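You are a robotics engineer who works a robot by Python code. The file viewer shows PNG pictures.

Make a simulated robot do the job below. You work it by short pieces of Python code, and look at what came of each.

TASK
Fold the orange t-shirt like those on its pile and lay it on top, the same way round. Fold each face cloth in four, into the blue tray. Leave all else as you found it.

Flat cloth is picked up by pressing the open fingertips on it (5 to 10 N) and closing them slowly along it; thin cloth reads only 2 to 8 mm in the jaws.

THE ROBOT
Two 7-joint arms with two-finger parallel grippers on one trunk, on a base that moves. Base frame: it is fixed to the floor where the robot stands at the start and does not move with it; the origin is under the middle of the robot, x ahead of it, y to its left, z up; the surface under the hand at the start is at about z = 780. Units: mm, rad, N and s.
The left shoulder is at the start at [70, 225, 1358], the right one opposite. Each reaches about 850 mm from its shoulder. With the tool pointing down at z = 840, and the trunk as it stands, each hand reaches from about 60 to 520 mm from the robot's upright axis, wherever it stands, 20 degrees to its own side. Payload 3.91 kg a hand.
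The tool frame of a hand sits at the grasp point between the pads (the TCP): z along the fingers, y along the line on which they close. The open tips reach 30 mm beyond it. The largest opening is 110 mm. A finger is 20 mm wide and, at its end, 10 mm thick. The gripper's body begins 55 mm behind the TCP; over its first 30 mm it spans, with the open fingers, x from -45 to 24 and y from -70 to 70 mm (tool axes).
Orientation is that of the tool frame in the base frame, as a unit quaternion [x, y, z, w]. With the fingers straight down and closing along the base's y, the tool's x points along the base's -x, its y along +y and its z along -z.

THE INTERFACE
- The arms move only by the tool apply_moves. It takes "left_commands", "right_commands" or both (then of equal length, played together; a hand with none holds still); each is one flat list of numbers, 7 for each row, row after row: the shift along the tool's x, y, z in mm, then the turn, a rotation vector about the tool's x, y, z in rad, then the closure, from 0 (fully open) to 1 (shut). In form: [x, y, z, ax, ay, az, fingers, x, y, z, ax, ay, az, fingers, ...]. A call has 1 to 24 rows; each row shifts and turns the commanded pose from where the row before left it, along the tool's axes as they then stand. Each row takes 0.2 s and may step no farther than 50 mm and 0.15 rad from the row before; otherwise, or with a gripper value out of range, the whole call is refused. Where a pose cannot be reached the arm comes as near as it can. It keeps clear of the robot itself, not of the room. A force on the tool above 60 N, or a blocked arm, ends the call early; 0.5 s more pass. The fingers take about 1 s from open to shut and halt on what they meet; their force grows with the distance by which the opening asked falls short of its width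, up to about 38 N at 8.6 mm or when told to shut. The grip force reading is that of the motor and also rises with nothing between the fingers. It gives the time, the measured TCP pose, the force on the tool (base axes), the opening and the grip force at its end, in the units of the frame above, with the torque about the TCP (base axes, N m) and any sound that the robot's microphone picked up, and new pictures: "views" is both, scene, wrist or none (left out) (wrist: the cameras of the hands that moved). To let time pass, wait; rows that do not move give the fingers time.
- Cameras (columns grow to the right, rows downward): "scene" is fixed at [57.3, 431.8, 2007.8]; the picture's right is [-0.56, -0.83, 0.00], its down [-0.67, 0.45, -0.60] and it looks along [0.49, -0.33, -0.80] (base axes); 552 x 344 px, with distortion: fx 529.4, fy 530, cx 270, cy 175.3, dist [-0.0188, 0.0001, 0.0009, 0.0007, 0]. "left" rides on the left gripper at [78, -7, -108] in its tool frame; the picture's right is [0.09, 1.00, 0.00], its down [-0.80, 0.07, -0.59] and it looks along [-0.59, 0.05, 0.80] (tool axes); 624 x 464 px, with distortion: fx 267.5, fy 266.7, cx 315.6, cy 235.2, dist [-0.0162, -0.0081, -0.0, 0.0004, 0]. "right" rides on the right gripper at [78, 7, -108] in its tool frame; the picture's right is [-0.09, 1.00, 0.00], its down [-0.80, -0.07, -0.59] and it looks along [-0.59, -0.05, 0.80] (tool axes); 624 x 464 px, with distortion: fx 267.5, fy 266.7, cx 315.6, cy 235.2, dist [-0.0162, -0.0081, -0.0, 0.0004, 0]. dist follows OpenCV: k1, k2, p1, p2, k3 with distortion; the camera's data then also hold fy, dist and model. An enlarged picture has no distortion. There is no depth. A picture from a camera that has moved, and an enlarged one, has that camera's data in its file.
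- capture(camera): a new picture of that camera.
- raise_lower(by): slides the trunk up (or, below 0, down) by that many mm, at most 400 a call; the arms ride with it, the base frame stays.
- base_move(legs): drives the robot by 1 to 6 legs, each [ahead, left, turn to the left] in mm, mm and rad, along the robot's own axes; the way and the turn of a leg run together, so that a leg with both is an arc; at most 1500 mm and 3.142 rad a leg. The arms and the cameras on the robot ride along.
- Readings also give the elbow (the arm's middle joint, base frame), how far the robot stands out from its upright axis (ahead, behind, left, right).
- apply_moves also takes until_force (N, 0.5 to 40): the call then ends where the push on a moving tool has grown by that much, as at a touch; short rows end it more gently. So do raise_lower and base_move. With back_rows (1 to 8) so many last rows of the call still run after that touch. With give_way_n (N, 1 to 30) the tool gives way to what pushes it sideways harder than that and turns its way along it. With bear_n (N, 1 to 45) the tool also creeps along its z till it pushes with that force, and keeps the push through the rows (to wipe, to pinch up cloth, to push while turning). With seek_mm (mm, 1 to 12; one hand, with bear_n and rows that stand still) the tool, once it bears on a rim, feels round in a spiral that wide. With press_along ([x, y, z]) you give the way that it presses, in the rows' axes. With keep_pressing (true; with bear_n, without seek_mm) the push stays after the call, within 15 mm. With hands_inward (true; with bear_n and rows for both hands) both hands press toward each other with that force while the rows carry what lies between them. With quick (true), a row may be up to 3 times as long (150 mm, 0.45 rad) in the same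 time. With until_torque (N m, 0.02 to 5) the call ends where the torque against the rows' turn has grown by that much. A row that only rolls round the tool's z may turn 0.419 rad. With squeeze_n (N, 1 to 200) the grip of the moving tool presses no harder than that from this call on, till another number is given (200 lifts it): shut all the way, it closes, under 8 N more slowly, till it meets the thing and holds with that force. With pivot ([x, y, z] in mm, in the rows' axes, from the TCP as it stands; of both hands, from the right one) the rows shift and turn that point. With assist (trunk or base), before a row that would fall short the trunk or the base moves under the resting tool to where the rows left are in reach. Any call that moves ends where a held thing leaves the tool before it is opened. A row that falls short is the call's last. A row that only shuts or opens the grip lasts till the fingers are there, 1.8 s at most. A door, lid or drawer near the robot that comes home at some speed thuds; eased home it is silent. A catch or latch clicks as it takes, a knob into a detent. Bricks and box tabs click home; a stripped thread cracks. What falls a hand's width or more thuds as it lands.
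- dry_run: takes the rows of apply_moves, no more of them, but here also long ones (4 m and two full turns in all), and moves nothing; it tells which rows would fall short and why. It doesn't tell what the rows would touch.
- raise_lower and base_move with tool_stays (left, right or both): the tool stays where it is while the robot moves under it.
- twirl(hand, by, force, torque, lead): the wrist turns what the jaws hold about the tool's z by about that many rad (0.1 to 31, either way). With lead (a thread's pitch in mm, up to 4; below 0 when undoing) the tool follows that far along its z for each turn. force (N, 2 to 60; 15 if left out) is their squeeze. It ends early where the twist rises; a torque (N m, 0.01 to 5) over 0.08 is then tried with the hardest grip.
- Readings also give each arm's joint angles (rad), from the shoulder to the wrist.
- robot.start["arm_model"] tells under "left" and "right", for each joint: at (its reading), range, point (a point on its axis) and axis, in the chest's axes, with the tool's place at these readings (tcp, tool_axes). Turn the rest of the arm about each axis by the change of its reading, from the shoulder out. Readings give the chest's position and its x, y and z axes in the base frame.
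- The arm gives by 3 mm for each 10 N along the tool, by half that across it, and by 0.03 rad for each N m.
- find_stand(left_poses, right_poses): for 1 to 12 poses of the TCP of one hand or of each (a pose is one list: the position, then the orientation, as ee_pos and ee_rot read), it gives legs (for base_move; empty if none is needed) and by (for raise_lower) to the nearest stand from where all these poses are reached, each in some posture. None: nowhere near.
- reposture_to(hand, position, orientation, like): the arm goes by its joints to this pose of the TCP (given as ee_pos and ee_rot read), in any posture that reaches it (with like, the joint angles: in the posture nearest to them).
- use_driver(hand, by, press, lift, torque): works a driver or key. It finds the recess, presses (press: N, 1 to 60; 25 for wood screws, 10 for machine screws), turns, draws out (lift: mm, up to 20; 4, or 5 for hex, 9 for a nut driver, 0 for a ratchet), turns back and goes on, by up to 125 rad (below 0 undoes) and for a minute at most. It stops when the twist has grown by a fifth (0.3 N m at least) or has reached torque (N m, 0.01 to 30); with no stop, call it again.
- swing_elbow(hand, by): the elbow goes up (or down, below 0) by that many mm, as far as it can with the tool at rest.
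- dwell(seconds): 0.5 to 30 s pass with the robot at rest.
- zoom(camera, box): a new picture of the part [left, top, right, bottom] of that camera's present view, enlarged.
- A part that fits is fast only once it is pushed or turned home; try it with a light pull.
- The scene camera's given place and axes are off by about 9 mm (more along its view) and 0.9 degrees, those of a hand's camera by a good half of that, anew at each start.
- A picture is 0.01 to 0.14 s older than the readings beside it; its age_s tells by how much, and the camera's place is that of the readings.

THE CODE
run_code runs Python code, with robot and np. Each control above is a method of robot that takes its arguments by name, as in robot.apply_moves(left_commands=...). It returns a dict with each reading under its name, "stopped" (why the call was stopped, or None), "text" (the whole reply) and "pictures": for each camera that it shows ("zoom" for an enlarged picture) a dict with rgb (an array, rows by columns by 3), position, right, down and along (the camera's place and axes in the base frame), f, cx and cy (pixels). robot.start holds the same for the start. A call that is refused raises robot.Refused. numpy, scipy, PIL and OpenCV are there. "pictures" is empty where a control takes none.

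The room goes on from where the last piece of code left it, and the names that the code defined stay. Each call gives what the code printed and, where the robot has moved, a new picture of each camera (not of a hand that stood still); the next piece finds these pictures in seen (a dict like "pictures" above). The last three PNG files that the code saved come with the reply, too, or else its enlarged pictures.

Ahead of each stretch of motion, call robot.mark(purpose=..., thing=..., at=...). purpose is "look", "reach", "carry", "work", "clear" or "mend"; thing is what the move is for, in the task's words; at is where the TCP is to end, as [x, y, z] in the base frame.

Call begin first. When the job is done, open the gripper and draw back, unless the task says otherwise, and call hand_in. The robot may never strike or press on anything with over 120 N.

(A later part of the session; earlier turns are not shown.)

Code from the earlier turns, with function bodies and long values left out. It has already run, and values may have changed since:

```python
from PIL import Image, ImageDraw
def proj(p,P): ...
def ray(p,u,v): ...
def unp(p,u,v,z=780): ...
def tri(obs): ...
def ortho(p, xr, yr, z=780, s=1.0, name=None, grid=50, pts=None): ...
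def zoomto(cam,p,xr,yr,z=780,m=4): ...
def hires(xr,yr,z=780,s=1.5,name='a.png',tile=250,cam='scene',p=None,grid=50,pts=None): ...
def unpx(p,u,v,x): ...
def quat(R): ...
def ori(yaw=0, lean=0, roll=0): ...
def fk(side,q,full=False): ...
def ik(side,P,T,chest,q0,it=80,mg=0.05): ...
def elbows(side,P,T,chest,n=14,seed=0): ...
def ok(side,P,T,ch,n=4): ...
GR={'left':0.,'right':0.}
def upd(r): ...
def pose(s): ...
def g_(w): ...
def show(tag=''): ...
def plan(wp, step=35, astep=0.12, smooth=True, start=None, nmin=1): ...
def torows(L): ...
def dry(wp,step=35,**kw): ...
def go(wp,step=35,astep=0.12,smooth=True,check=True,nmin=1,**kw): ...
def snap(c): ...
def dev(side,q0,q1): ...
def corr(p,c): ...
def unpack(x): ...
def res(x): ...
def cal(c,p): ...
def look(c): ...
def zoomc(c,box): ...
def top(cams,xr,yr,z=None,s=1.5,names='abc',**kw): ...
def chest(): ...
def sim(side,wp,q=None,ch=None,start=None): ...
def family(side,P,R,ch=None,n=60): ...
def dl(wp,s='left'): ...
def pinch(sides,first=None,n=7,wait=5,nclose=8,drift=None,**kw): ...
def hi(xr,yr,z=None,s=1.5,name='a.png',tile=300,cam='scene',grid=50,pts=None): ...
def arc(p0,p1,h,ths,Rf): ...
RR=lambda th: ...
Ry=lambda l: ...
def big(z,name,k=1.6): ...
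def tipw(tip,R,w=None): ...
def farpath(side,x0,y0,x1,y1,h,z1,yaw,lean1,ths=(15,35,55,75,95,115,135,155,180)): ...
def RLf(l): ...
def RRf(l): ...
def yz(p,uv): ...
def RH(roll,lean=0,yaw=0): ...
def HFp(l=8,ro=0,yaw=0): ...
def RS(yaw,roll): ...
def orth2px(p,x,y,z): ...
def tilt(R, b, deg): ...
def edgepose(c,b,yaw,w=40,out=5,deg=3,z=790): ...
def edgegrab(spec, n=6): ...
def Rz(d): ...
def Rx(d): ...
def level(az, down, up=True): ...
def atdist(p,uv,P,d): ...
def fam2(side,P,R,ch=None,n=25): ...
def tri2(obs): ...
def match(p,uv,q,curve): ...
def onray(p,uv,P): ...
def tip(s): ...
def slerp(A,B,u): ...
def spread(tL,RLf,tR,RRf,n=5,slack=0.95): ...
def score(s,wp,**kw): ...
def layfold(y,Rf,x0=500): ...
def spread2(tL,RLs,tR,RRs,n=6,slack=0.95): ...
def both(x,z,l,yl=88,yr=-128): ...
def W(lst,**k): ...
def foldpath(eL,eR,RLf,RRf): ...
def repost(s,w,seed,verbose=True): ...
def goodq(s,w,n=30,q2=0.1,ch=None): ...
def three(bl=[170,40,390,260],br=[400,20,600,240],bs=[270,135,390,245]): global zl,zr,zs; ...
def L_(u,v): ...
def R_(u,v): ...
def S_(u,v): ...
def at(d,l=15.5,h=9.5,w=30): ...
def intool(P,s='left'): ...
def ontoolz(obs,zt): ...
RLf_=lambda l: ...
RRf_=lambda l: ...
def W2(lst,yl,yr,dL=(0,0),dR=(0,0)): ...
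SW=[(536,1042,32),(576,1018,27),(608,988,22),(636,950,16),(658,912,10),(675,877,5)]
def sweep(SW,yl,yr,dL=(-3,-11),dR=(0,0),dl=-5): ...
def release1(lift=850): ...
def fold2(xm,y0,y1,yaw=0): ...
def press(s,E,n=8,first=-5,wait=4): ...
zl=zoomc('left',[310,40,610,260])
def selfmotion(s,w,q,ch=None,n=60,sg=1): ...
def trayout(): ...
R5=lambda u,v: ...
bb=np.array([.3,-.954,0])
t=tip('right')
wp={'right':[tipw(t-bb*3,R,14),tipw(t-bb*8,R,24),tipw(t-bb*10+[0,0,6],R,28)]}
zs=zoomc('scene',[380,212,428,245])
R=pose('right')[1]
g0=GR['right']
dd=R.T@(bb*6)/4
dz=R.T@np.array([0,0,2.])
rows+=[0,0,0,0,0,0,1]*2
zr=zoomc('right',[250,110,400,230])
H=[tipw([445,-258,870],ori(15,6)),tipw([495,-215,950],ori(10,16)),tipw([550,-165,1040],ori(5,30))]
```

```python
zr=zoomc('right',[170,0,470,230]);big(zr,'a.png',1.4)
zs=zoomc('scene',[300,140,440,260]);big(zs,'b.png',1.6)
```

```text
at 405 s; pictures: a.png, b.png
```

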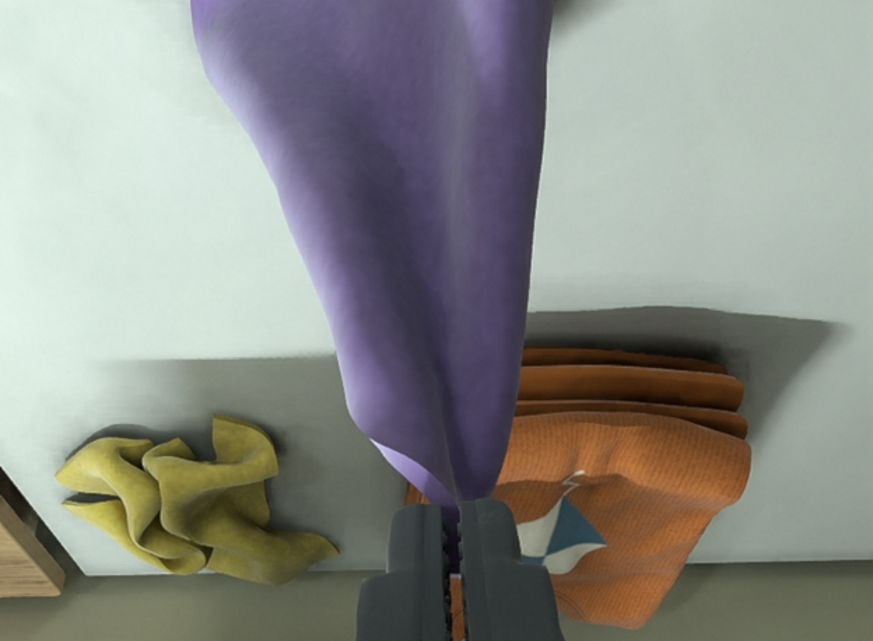

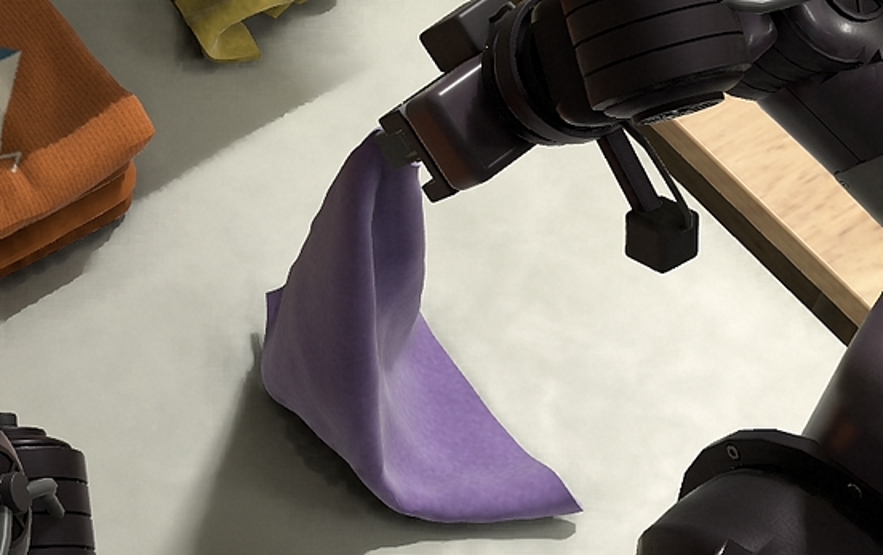

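```python
H2=[tipw([565,-145,1100],Ry(36)@ori(-35)),tipw([580,-125,1140],Ry(38)@ori(-90))]
print(score('right',H2));print(dry({'right':H2})[:200])
r=go({'right':H2},step=30,astep=.13);show()
```

```text
err 0 marg 0.18(j6) q2min 0.03 elbY -339..-320 end [0.28, 0.11, -0.59, 2.17, -0.49, -1.83, 2.63]
every row is in reach
 t 408.2 stop None base [95.6, -93.1, 0.0] chest [ 101.5  -90.4 1377.6]
   left [522.5 163.4 951.3] z-axis [0.42, 0.07, -0.9] w 45.5 gf 0.1 F [-0.2, -3.3, -2.8] elb [249.0, 395.0, 1256.0] q [0.52, 1.12, -1.06, 2.04, -0.88, -0.87, 2.19]
   right [ 562.5 -125.6 1163.4] z-axis [0.61, 0.0, -0.79] w 2.1 gf 27.8 F [-1.7, -1.3, 1.0] elb [262.0, -336.0, 1093.0] q [0.27, 0.1, -0.56, 2.18, -0.52, -1.83, 2.63]
at 408 s; pictures: scene, right
```

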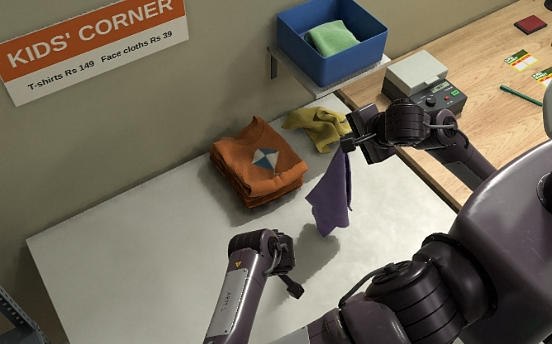

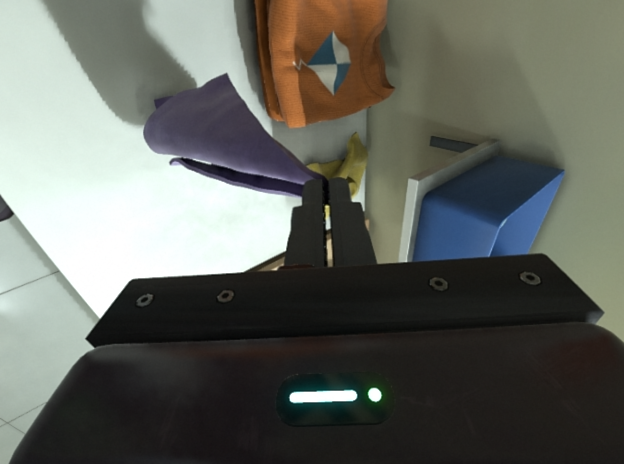

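```python
zr=zoomc('right',[90,10,370,220]);big(zr,'a.png',1.4)
zs=zoomc('scene',[270,135,400,255]);big(zs,'b.png',1.6)
```

```text
at 411 s; pictures: a.png, b.png
```

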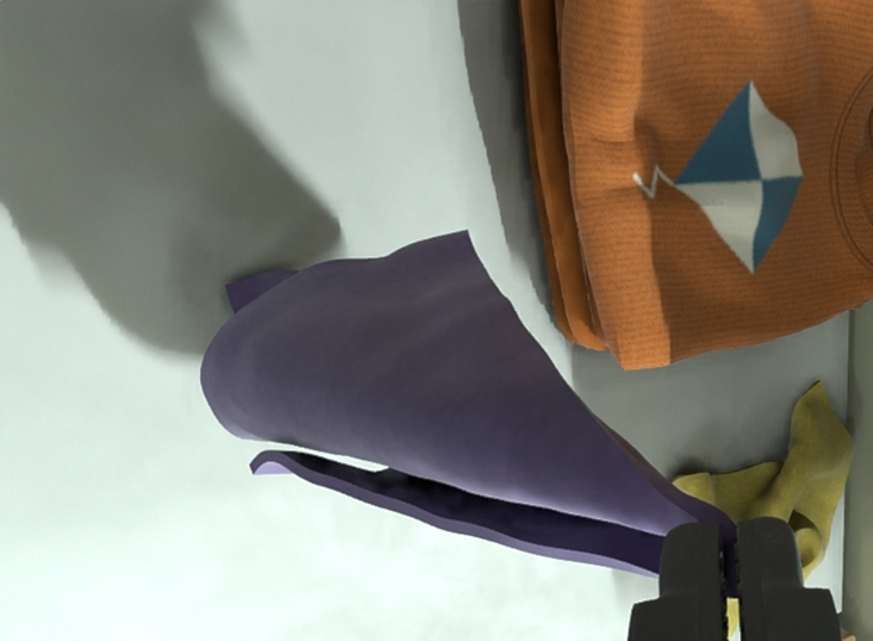

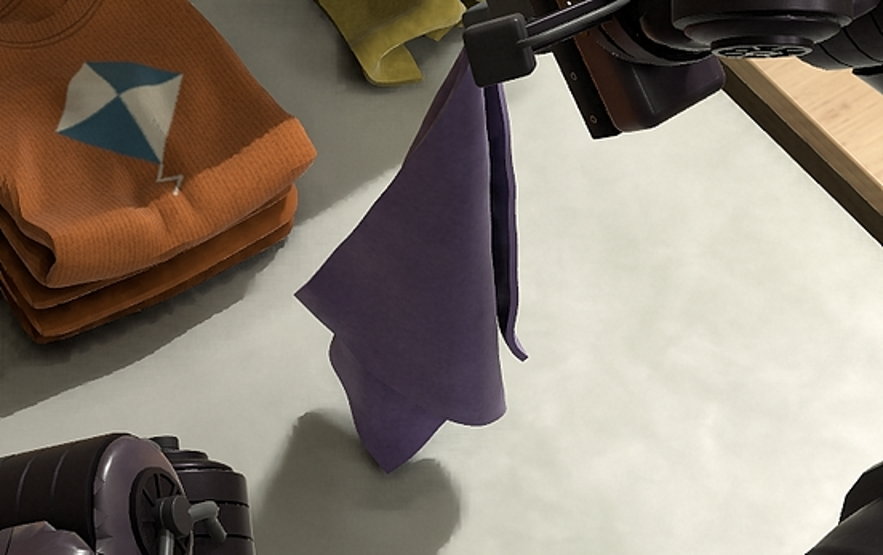

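```python
A,e=tri2([R_(467,231),S_(294,294)]);print('A',A,e,np.linalg.norm(A-tip('right')))
B,e=tri2([R_(252,466),S_(524,358)]);print('B',B,e,np.linalg.norm(B-tip('right')))
print('D',tri2([R_(227,286),S_(388,473)]))
cur=[S_(*q)[1:] for q in ((294,294),(333,332),(380,380),(445,420),(480,425),(505,412))]
for q in ((420,242),(385,257),(320,263),(260,298)): print('low',match(zr,R_(*q)[1:],zs,cur))
for az in (-80,-95,-110):
    w=tipw([560,-50,900],level(az,15,False));g=goodq('left',w,n=12);print(az,[(round(float(o[0]),2),np.round(o[1],2).tolist()) for o in g[:2]])
```

```text
A [645.5 -80.6 878.9] [6.6, 4.5] 272.4366044552032
B [ 527.6 -145.   903.6] [5.7, 3.6] 242.84126838206433
D (array([561.7, -93.8, 783.3]), [3.4, 2.4])
low (array([626.8, -80.3, 882.8]), 0.8)
low (array([612. , -83.7, 878.5]), 0.7)
low (array([583.6, -81.1, 887.6]), 0.30000000000000004)
low (array([559.3, -90.1, 877.9]), 0.8)
-80 [(0.14, [0.56, 0.74, -1.29, 1.28, -0.33, 0.71, 0.49]), (0.03, [0.28, 0.49, -0.54, 1.12, -1.06, 0.43, -0.06])]
-95 [(0.04, [0.71, 0.49, -1.17, 0.84, -1.03, 0.85, -0.06]), (-0.07, [0.92, 0.62, -1.82, 1.07, -0.08, 1.01, 0.7])]
-110 [(-0.28, [0.98, 0.37, -2.17, 0.68, 0.52, 1.33, 1.2]), (-0.39, [0.98, 0.16, -1.91, 0.34, -0.99, 1.47, -0.11])]
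at 411 s; pictures: none, as the robot has not moved
```

```python
RL=level(-75,15,False)
wp={'right':[tipw([584,-128,1143],Ry(46)@ori(-55)),tipw([588,-132,1146],Ry(50)@ori(-20)),tipw([588,-135,1146],Ry(50)@ori(15))],
    'left':[tipw([540,125,915],slerp(pose('left')[1],RL,.33),40),tipw([545,80,905],slerp(pose('left')[1],RL,.67),36),tipw([548,35,902],RL,32)]}
for s in wp: print(score(s,wp[s]))
print(dry(wp,step=30,astep=.12)[:250])
```

```text
err 0 marg 0.18(j6) q2min 0.10 elbY -380..-335 end [0.32, 0.18, -0.55, 2.2, -1.14, -1.73, 1.43]
err 0 marg 0.45(j4) q2min 0.94 elbY 363..414 end [0.56, 0.94, -1.42, 1.35, -0.08, 0.8, 0.64]
every row is in reach
at 413 s; pictures: scene
```

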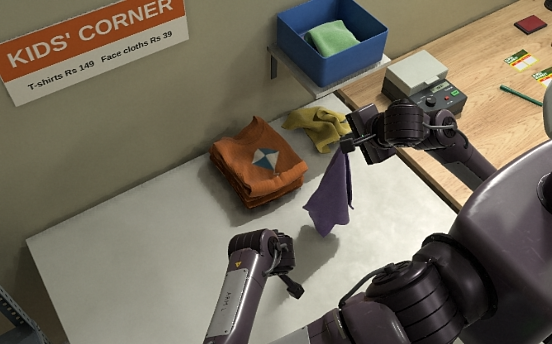

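```python
robot.mark(purpose='reach',thing='purple face cloth',at=[float(x) for x in wp['left'][-1][0]])
r=go(wp,step=30,astep=.12);show()
```

```text
t 417.6 stop None base [95.6, -93.1, 0.0] chest [ 101.8  -90.5 1378.3]
   left [540.   62.2 910.4] z-axis [0.24, -0.93, -0.26] w 32.5 gf 0.0 F [-0.2, -0.5, -3.8] elb [270.0, 365.0, 1217.0] q [0.55, 0.95, -1.39, 1.37, -0.11, 0.79, 0.62]
   right [ 565.1 -134.9 1164.9] z-axis [0.77, -0.01, -0.64] w 2.1 gf 28.2 F [-1.0, -1.1, 3.4] elb [275.9, -361.0, 1102.0] q [0.32, 0.18, -0.56, 2.21, -1.13, -1.74, 1.44]
at 418 s; pictures: scene, right, left
```

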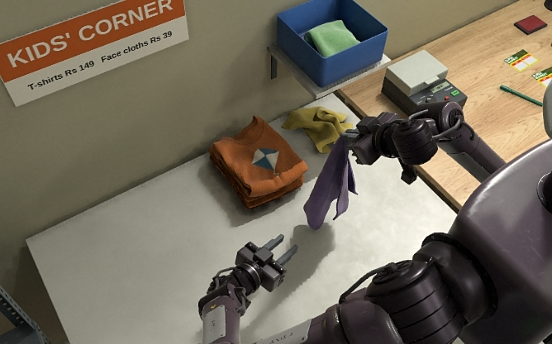

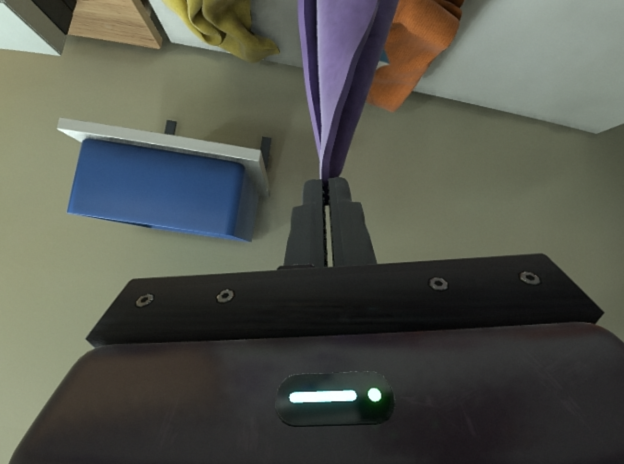

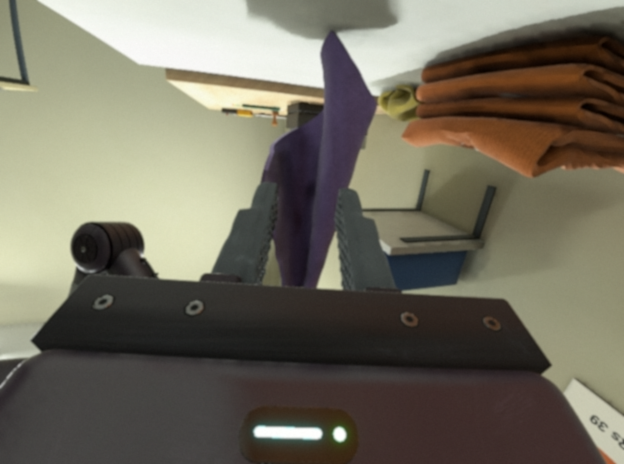

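```python
three(bl=[190,20,450,240],br=[190,0,470,210],bs=[280,135,400,255])
```

```text
at 419 s; pictures: c.png, a.png, b.png
```

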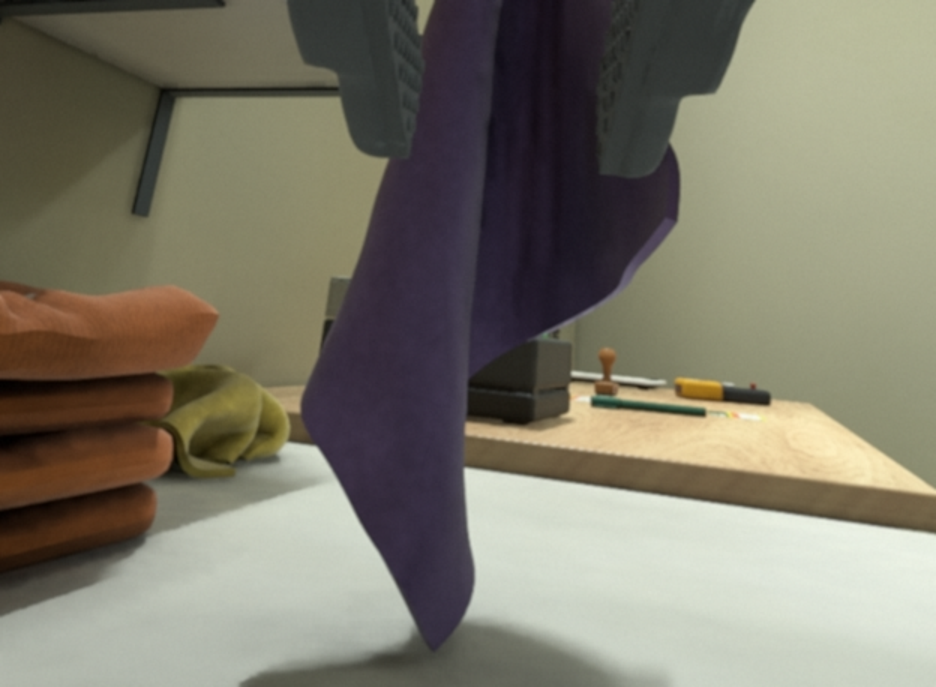

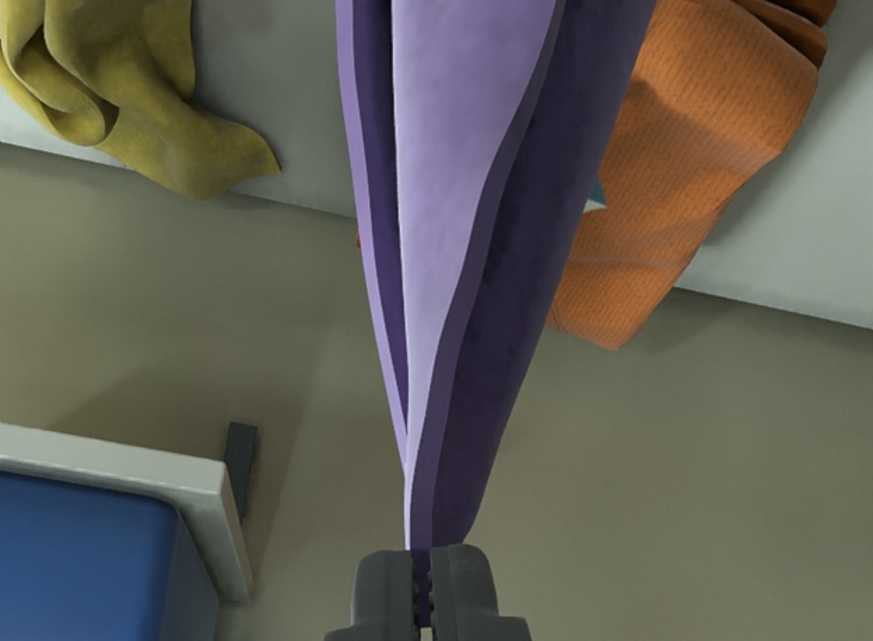

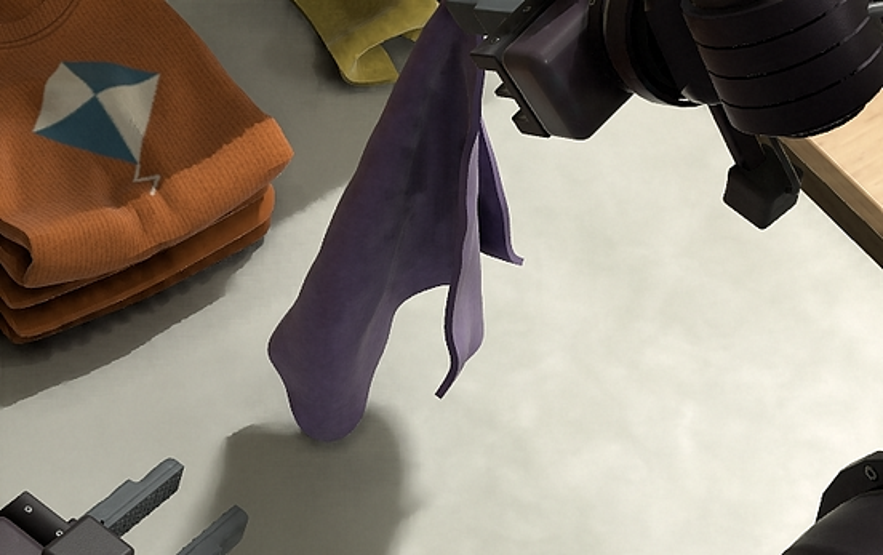

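```python
three(bl=[220,90,340,190],br=[190,0,470,210],bs=[315,175,375,230])
```

```text
at 419 s; pictures: c.png, a.png, b.png
```

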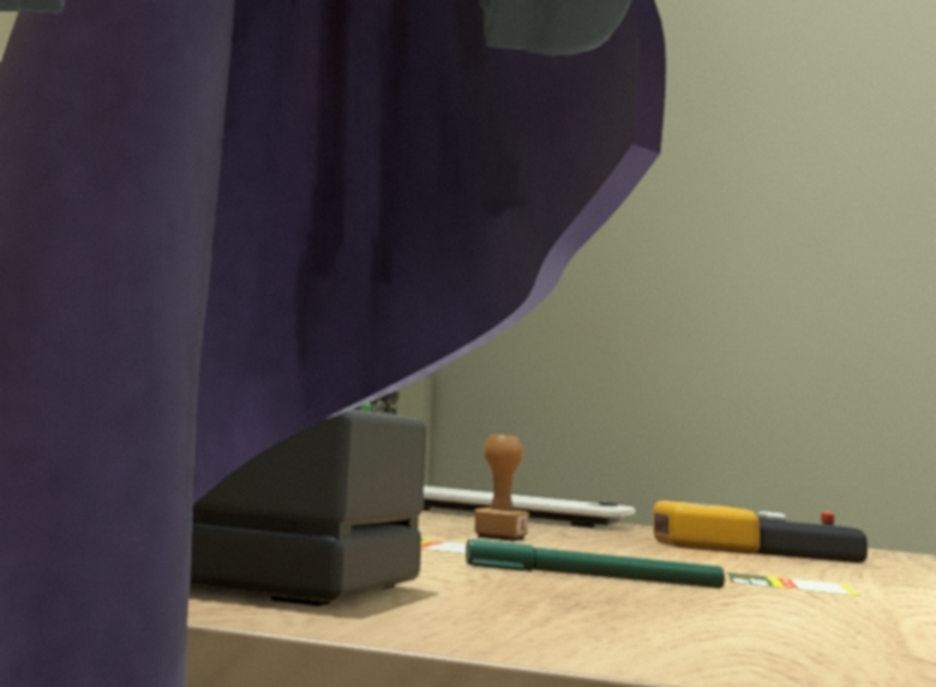

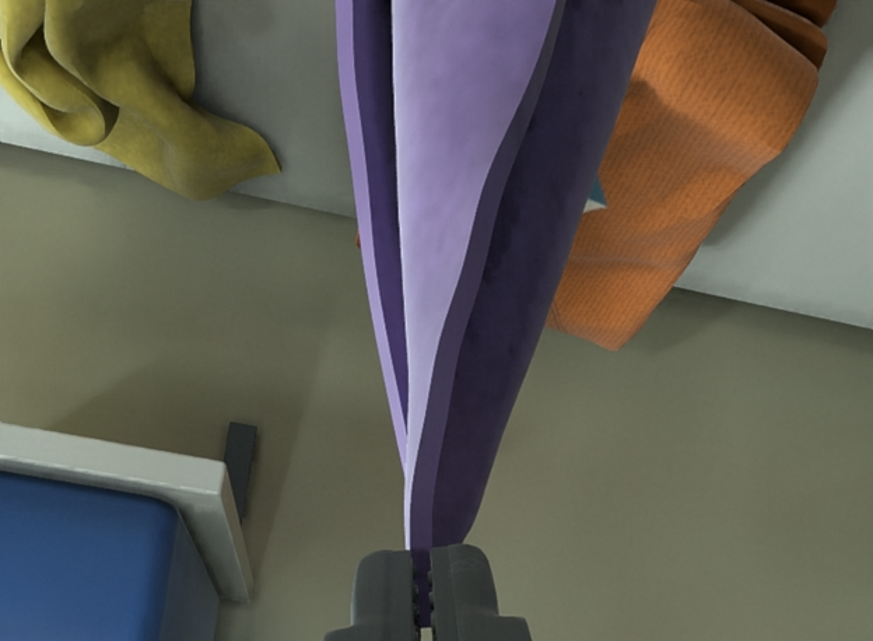

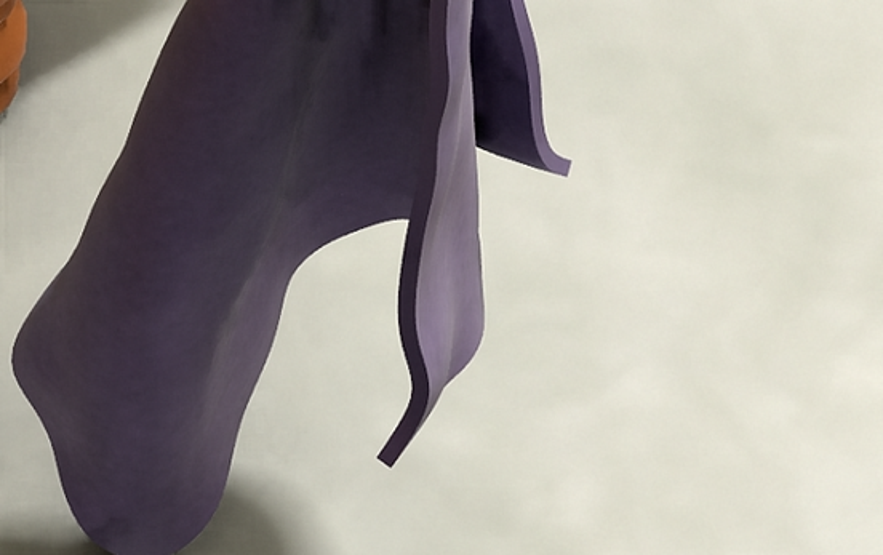

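```python
A,e=tri2([L_(646,149),S_(384,462)]);print(A,e,np.linalg.norm(A-tip('right')))
cur=[S_(*q)[1:] for q in ((390,467),(420,425),(445,385),(470,360),(484,325),(482,270),(476,200))]
for q in ((600,215),(555,268),(525,308),(450,360)): print('low',match(zl,L_(*q)[1:],zs,cur))
cur=[S_(*q)[1:] for q in ((384,462),(405,425),(420,390),(412,345),(406,290),(415,220))]
for q in ((650,100),(652,50),(642,5)): print('up',match(zl,L_(*q)[1:],zs,cur))
```

```text
[ 527.3 -104.2  904. ] [7.1, 4.1] 251.05542214364664
low (array([ 539.3, -143.4,  899. ]), 0.2)
low (array([ 548.3, -156. ,  891. ]), 0.2)
low (array([ 554.2, -162.2,  884.4]), 0.4)
low (array([ 569.8, -175.8,  875.2]), 0.5)
up (array([ 528.8, -113.4,  913.5]), 0.2)
up (array([ 528.6, -114.7,  921.6]), 0.30000000000000004)
up (array([ 530.2, -114.5,  928.7]), 0.5)
at 419 s; pictures: none, as the robot has not moved
```

```python
az=-62;RL=level(az,15,False);fw=RL[:,2];lf=np.array([-np.sin(np.radians(az)),np.cos(np.radians(az)),0]);up=-RL[:,0]
wp={'left':[at(-70,l=0,h=14,w=38),at(-14,l=0,h=14,w=38)]}
print(score('left',wp['left']+[at(24,l=0,h=14)]))
robot.mark(purpose='reach',thing='purple face cloth',at=[float(x) for x in at(22,l=0,h=14)[0]])
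r=go(wp,step=28);show();three(bl=[220,110,400,250],br=[190,0,470,210],bs=[305,190,365,230])
```

```text
err 0 marg 0.74(j4) q2min 0.70 elbY 311..380 end [0.39, 0.7, -1.34, 1.57, 0.11, 0.24, 0.62]
 t 420.6 stop None base [95.6, -93.1, 0.0] chest [ 101.   -90.9 1377.1]
   left [508.7 -70.3 928.2] z-axis [0.46, -0.85, -0.25] w 36.4 gf 0.0 F [-1.4, -2.5, -3.8] elb [251.0, 340.0, 1176.0] q [0.38, 0.82, -1.37, 1.67, 0.16, 0.26, 0.63]
   right [ 564.1 -134.8 1165.2] z-axis [0.77, -0.0, -0.64] w 2.1 gf 28.0 F [-1.9, -0.6, 2.7] elb [274.0, -359.0, 1100.0] q [0.31, 0.18, -0.55, 2.21, -1.13, -1.74, 1.42]
at 421 s; pictures: scene, left, c.png, a.png, b.png
```

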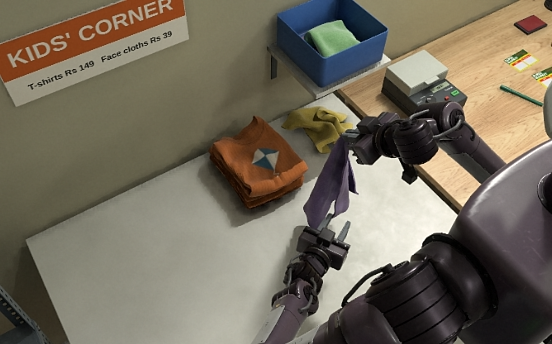

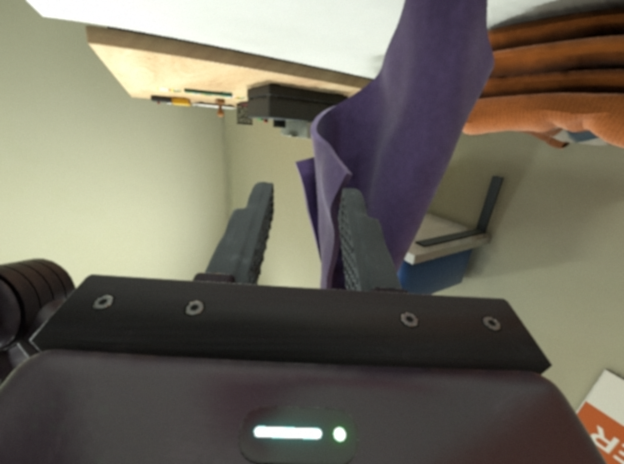

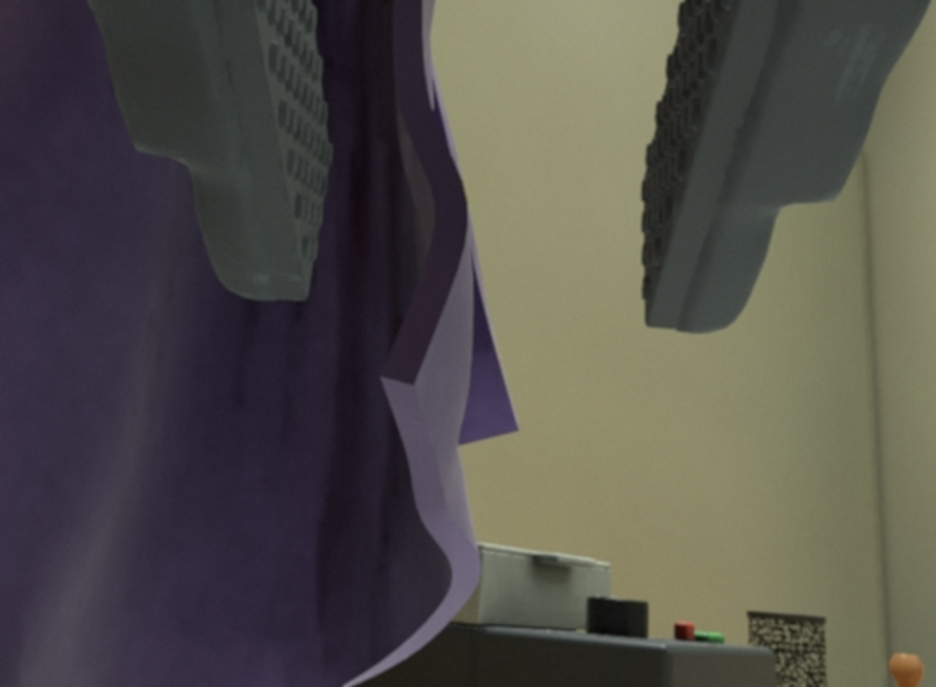

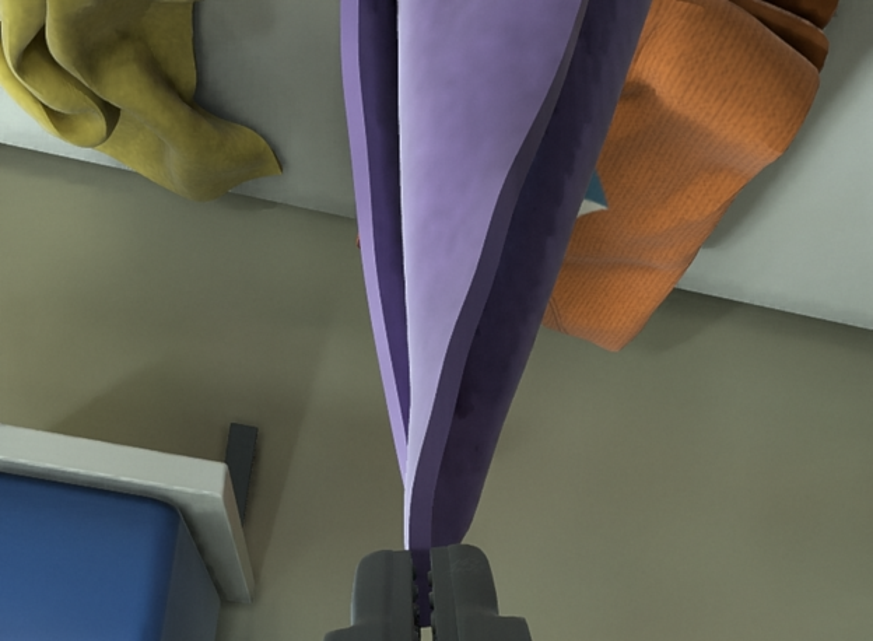

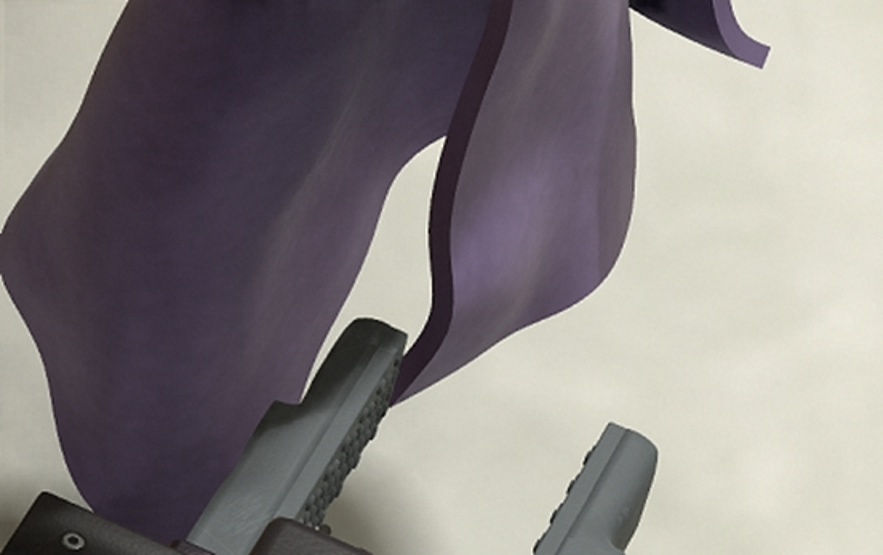

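```python
p,R=pose('left')
P,e=tri2([L_(398,381),S_(385,403)]);print(P,e,intool(P))
three(bl=[220,110,400,250],br=[190,0,470,210],bs=[305,190,365,230])
```

```text
[537.1 -93.  903.3] [27.3, 17.1] [15.6 14.2  8.6]
at 422 s; pictures: c.png, a.png, b.png
```

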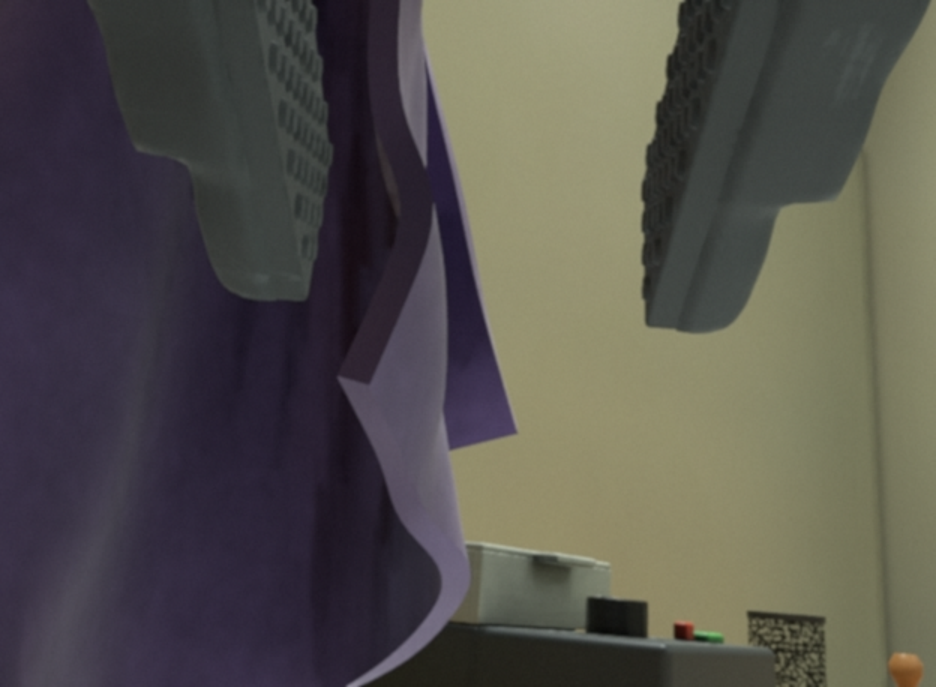

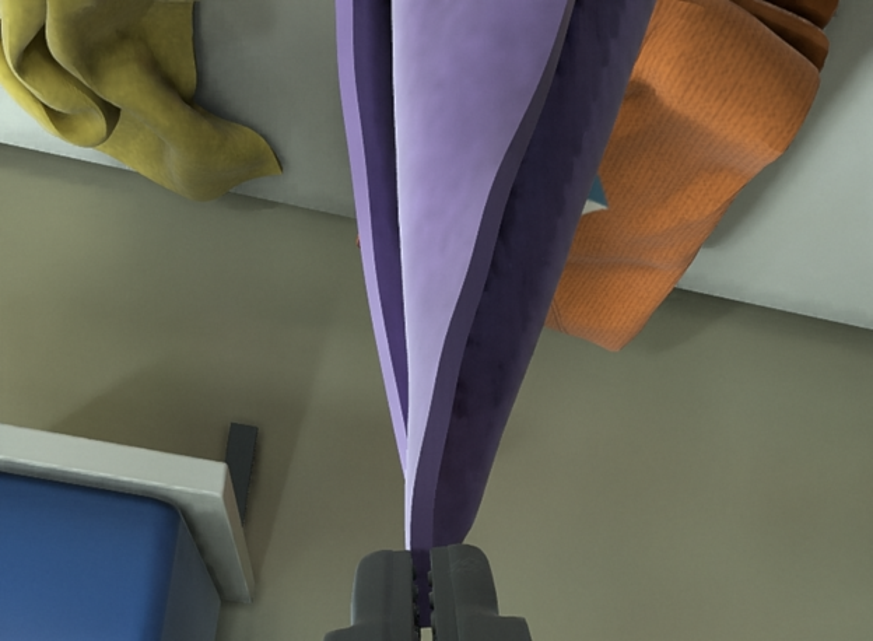

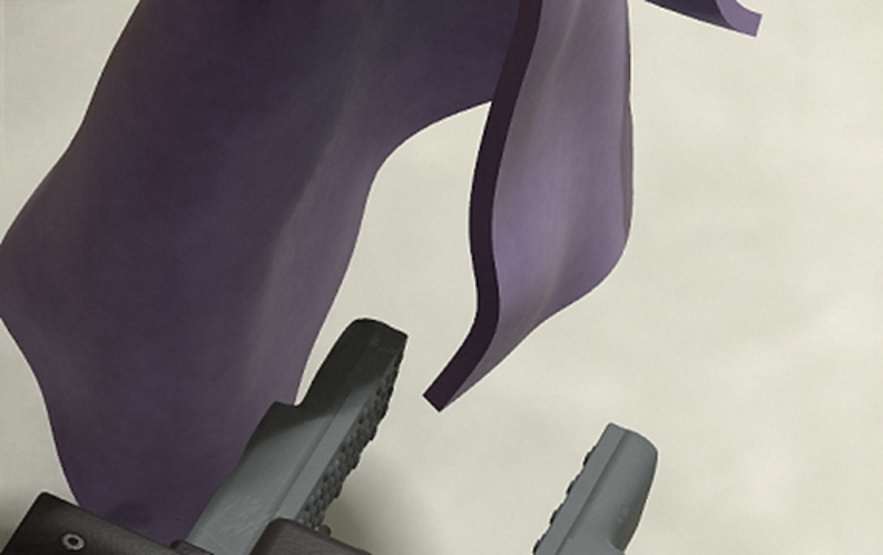

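```python
P,e=tri2([L_(354,380),S_(431,404)]);print(P,e,intool(P))
g1=g_(46)
rows=[0,7,4,0,0,0,g1, 0,2,12,0,0,0,g1, 0,0,12,0,0,0,g1, 0,-1,7,0,0,0,g1, 0,0,0,0,0,0,1]
r=upd(robot.apply_moves(left_commands=[float(x) for x in rows]));GR['left']=1.;show();three(bl=[220,110,400,250],br=[190,0,470,210],bs=[305,190,365,230])
```

```text
[538.3 -96.7 902.7] [9.4, 6.1] [15.3 13.5 12.5]
 t 424.4 stop None base [95.6, -93.1, 0.0] chest [ 101.5  -91.4 1377.1]
   left [531.9 -96.  919.2] z-axis [0.46, -0.85, -0.26] w 3.1 gf 38.1 F [0.0, -2.4, -3.1] elb [267.0, 315.0, 1160.0] q [0.41, 0.72, -1.36, 1.57, 0.12, 0.25, 0.63]
   right [ 564.7 -135.3 1164.8] z-axis [0.76, -0.0, -0.64] w 2.1 gf 27.9 F [-2.7, -0.3, 2.7] elb [275.0, -359.0, 1100.0] q [0.31, 0.18, -0.55, 2.21, -1.13, -1.74, 1.42]
at 425 s; pictures: scene, left, c.png, a.png, b.png
```

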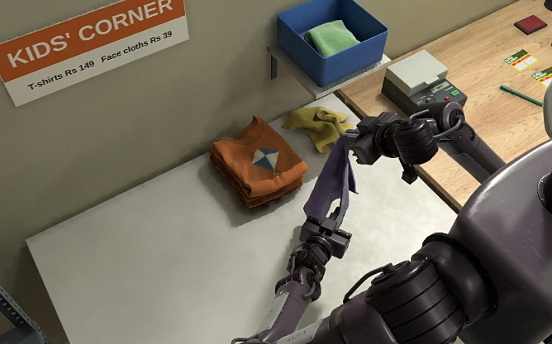

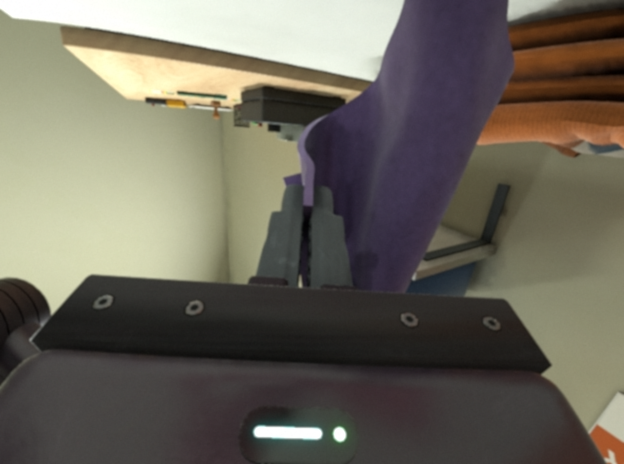

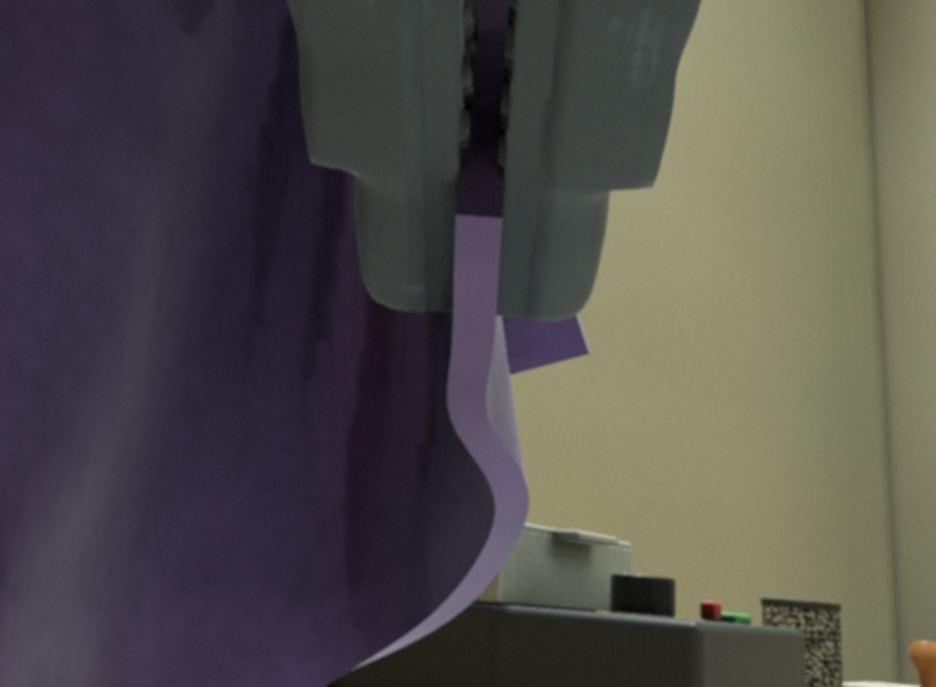

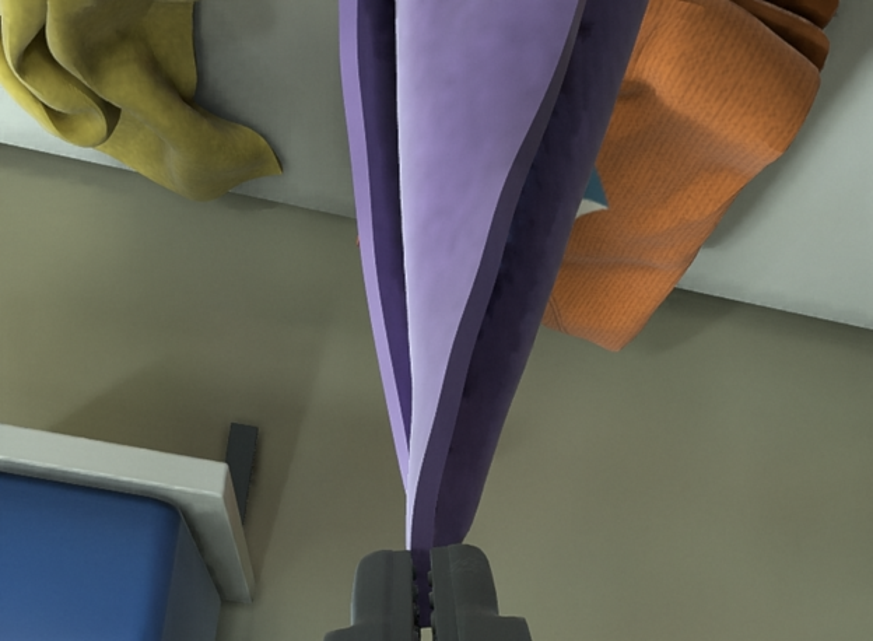

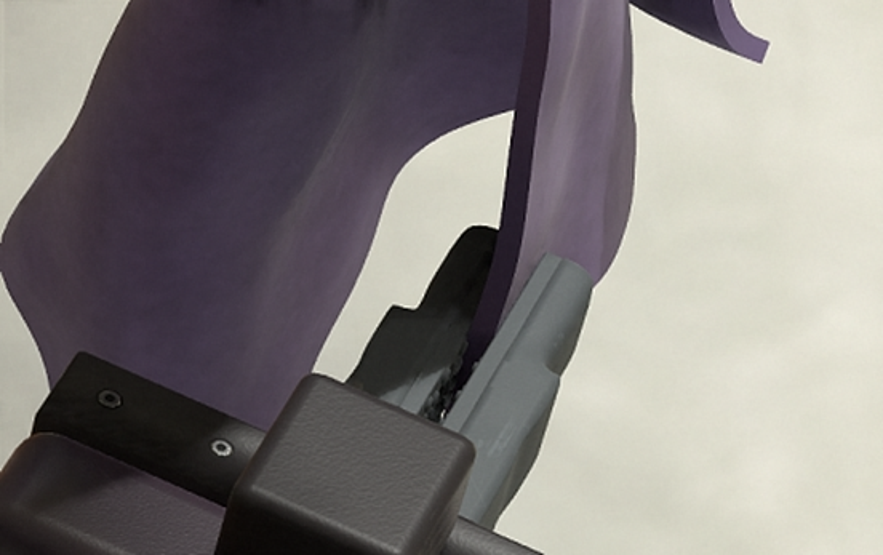

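```python
print(np.linalg.norm(tip('left')-tip('right')))
RRf_=lambda l:Ry(l)@Rx(6)@ori(-90)
yl,yr=92,-142
sp=spread2([492,yl,1050],[RLf_(28)],[496,yr,1065],[Ry(44)@ori(-40),RRf_(34)])
lay=sweep([(x,z+7,l) for x,z,l in SW],yl,yr,dL=(-3,-15))
for s in sp: print(s,score(s,sp[s]),'|',score(s,sp[s]+lay[s]))
print(dry(sp)[:250]);print(dry({s:sp[s]+lay[s] for s in sp})[:250])
```

```text
238.13054252956198
left err 0 marg 0.09(j4) q2min 0.72 elbY 313..410 end [1.0, 1.12, -1.24, 2.42, -1.37, -0.74, 1.12] | err 0 marg 0.09(j4) q2min 0.47 elbY 250..410 end [1.05, 0.47, -1.35, 1.0, -1.18, -0.34, 0.38]
right err 0 marg 0.15(j4) q2min 0.17 elbY -403..-359 end [-0.05, 0.32, -0.57, 2.37, -0.59, -1.61, 2.79] | err 0 marg 0.14(j4) q2min -0.12 elbY -403..-279 end [0.48, -0.12, -0.19, 1.07, -0.53, -1.44, 2.32]
every row is in reach
every row is in reach
at 425 s; pictures: scene
```

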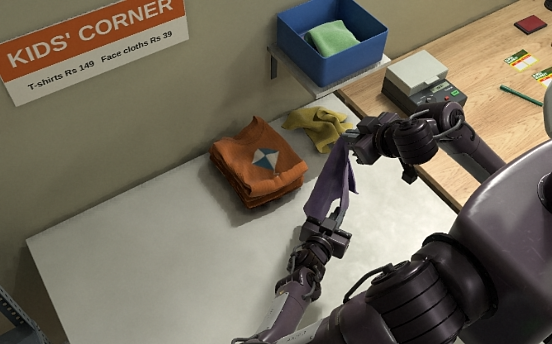

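```python
def bump(sp,h=(22,38,46,44,28,0)):
    return {s:[(w[0]+[0,0,hh],w[1],w[2]) for w,hh in zip(sp[s],h)] for s in sp}
sp2=bump(sp)
print([np.round(w[0]+30*w[1][:,2]).tolist() for w in sp2['right']],[np.round(w[0]+30*w[1][:,2]).tolist() for w in sp2['left']])
t=dry(sp2,step=30,astep=.1);print(t[:200])
if 'every row' not in t:
    sp2=bump(sp,(12,22,28,28,18,0));t=dry(sp2,step=30,astep=.1);print(t[:200])
robot.mark(purpose='work',thing='purple face cloth',at=[float(x) for x in sp['left'][-1][0]])
r=go(sp2,step=30,astep=.1);show()
```

```text
[[574.0, -145.0, 1164.0], [560.0, -152.0, 1172.0], [545.0, -156.0, 1167.0], [529.0, -156.0, 1150.0], [513.0, -151.0, 1115.0], [496.0, -142.0, 1065.0]] [[535.0, -77.0, 946.0], [525.0, -36.0, 981.0], [516.0, 2.0, 1011.0], [507.0, 37.0, 1034.0], [499.0, 67.0, 1047.0], [492.0, 92.0, 1050.0]]
every row is in reach
 t 429.2 stop None base [95.6, -93.1, 0.0] chest [ 101.1  -91.7 1377.8]
   left [ 478.3   92.5 1076.2] z-axis [0.47, -0.05, -0.88] w 2.9 gf 37.7 F [-0.6, -3.6, -2.2] elb [304.0, 391.0, 1308.0] q [1.06, 1.1, -1.3, 2.43, -1.39, -0.74, 1.18]
   right [ 479.3 -145.5 1089.2] z-axis [0.56, 0.1, -0.83] w 2.1 gf 28.6 F [-1.5, 1.0, 2.0] elb [167.0, -402.0, 1089.0] q [-0.06, 0.32, -0.55, 2.37, -0.63, -1.61, 2.82]
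at 429 s; pictures: scene, right, left
```

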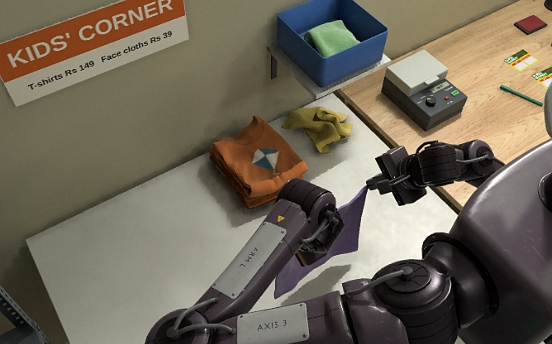

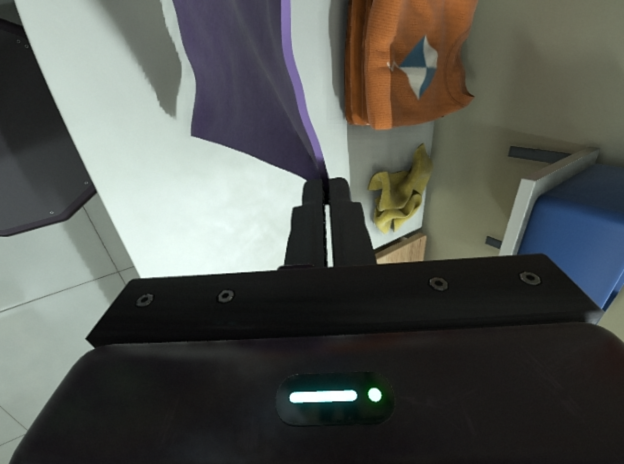

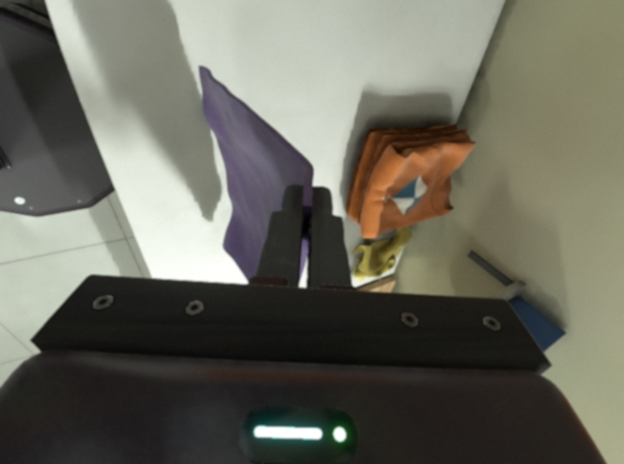

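```python
zs=zoomc('scene',[260,190,380,290]);big(zs,'b.png',1.6)
zl=zoomc('left',[130,20,310,155]);big(zl,'a.png',1.4)
Image.fromarray(look('right')['rgb']).save('c.png')
```

```text
at 431 s; pictures: b.png, a.png, c.png
```

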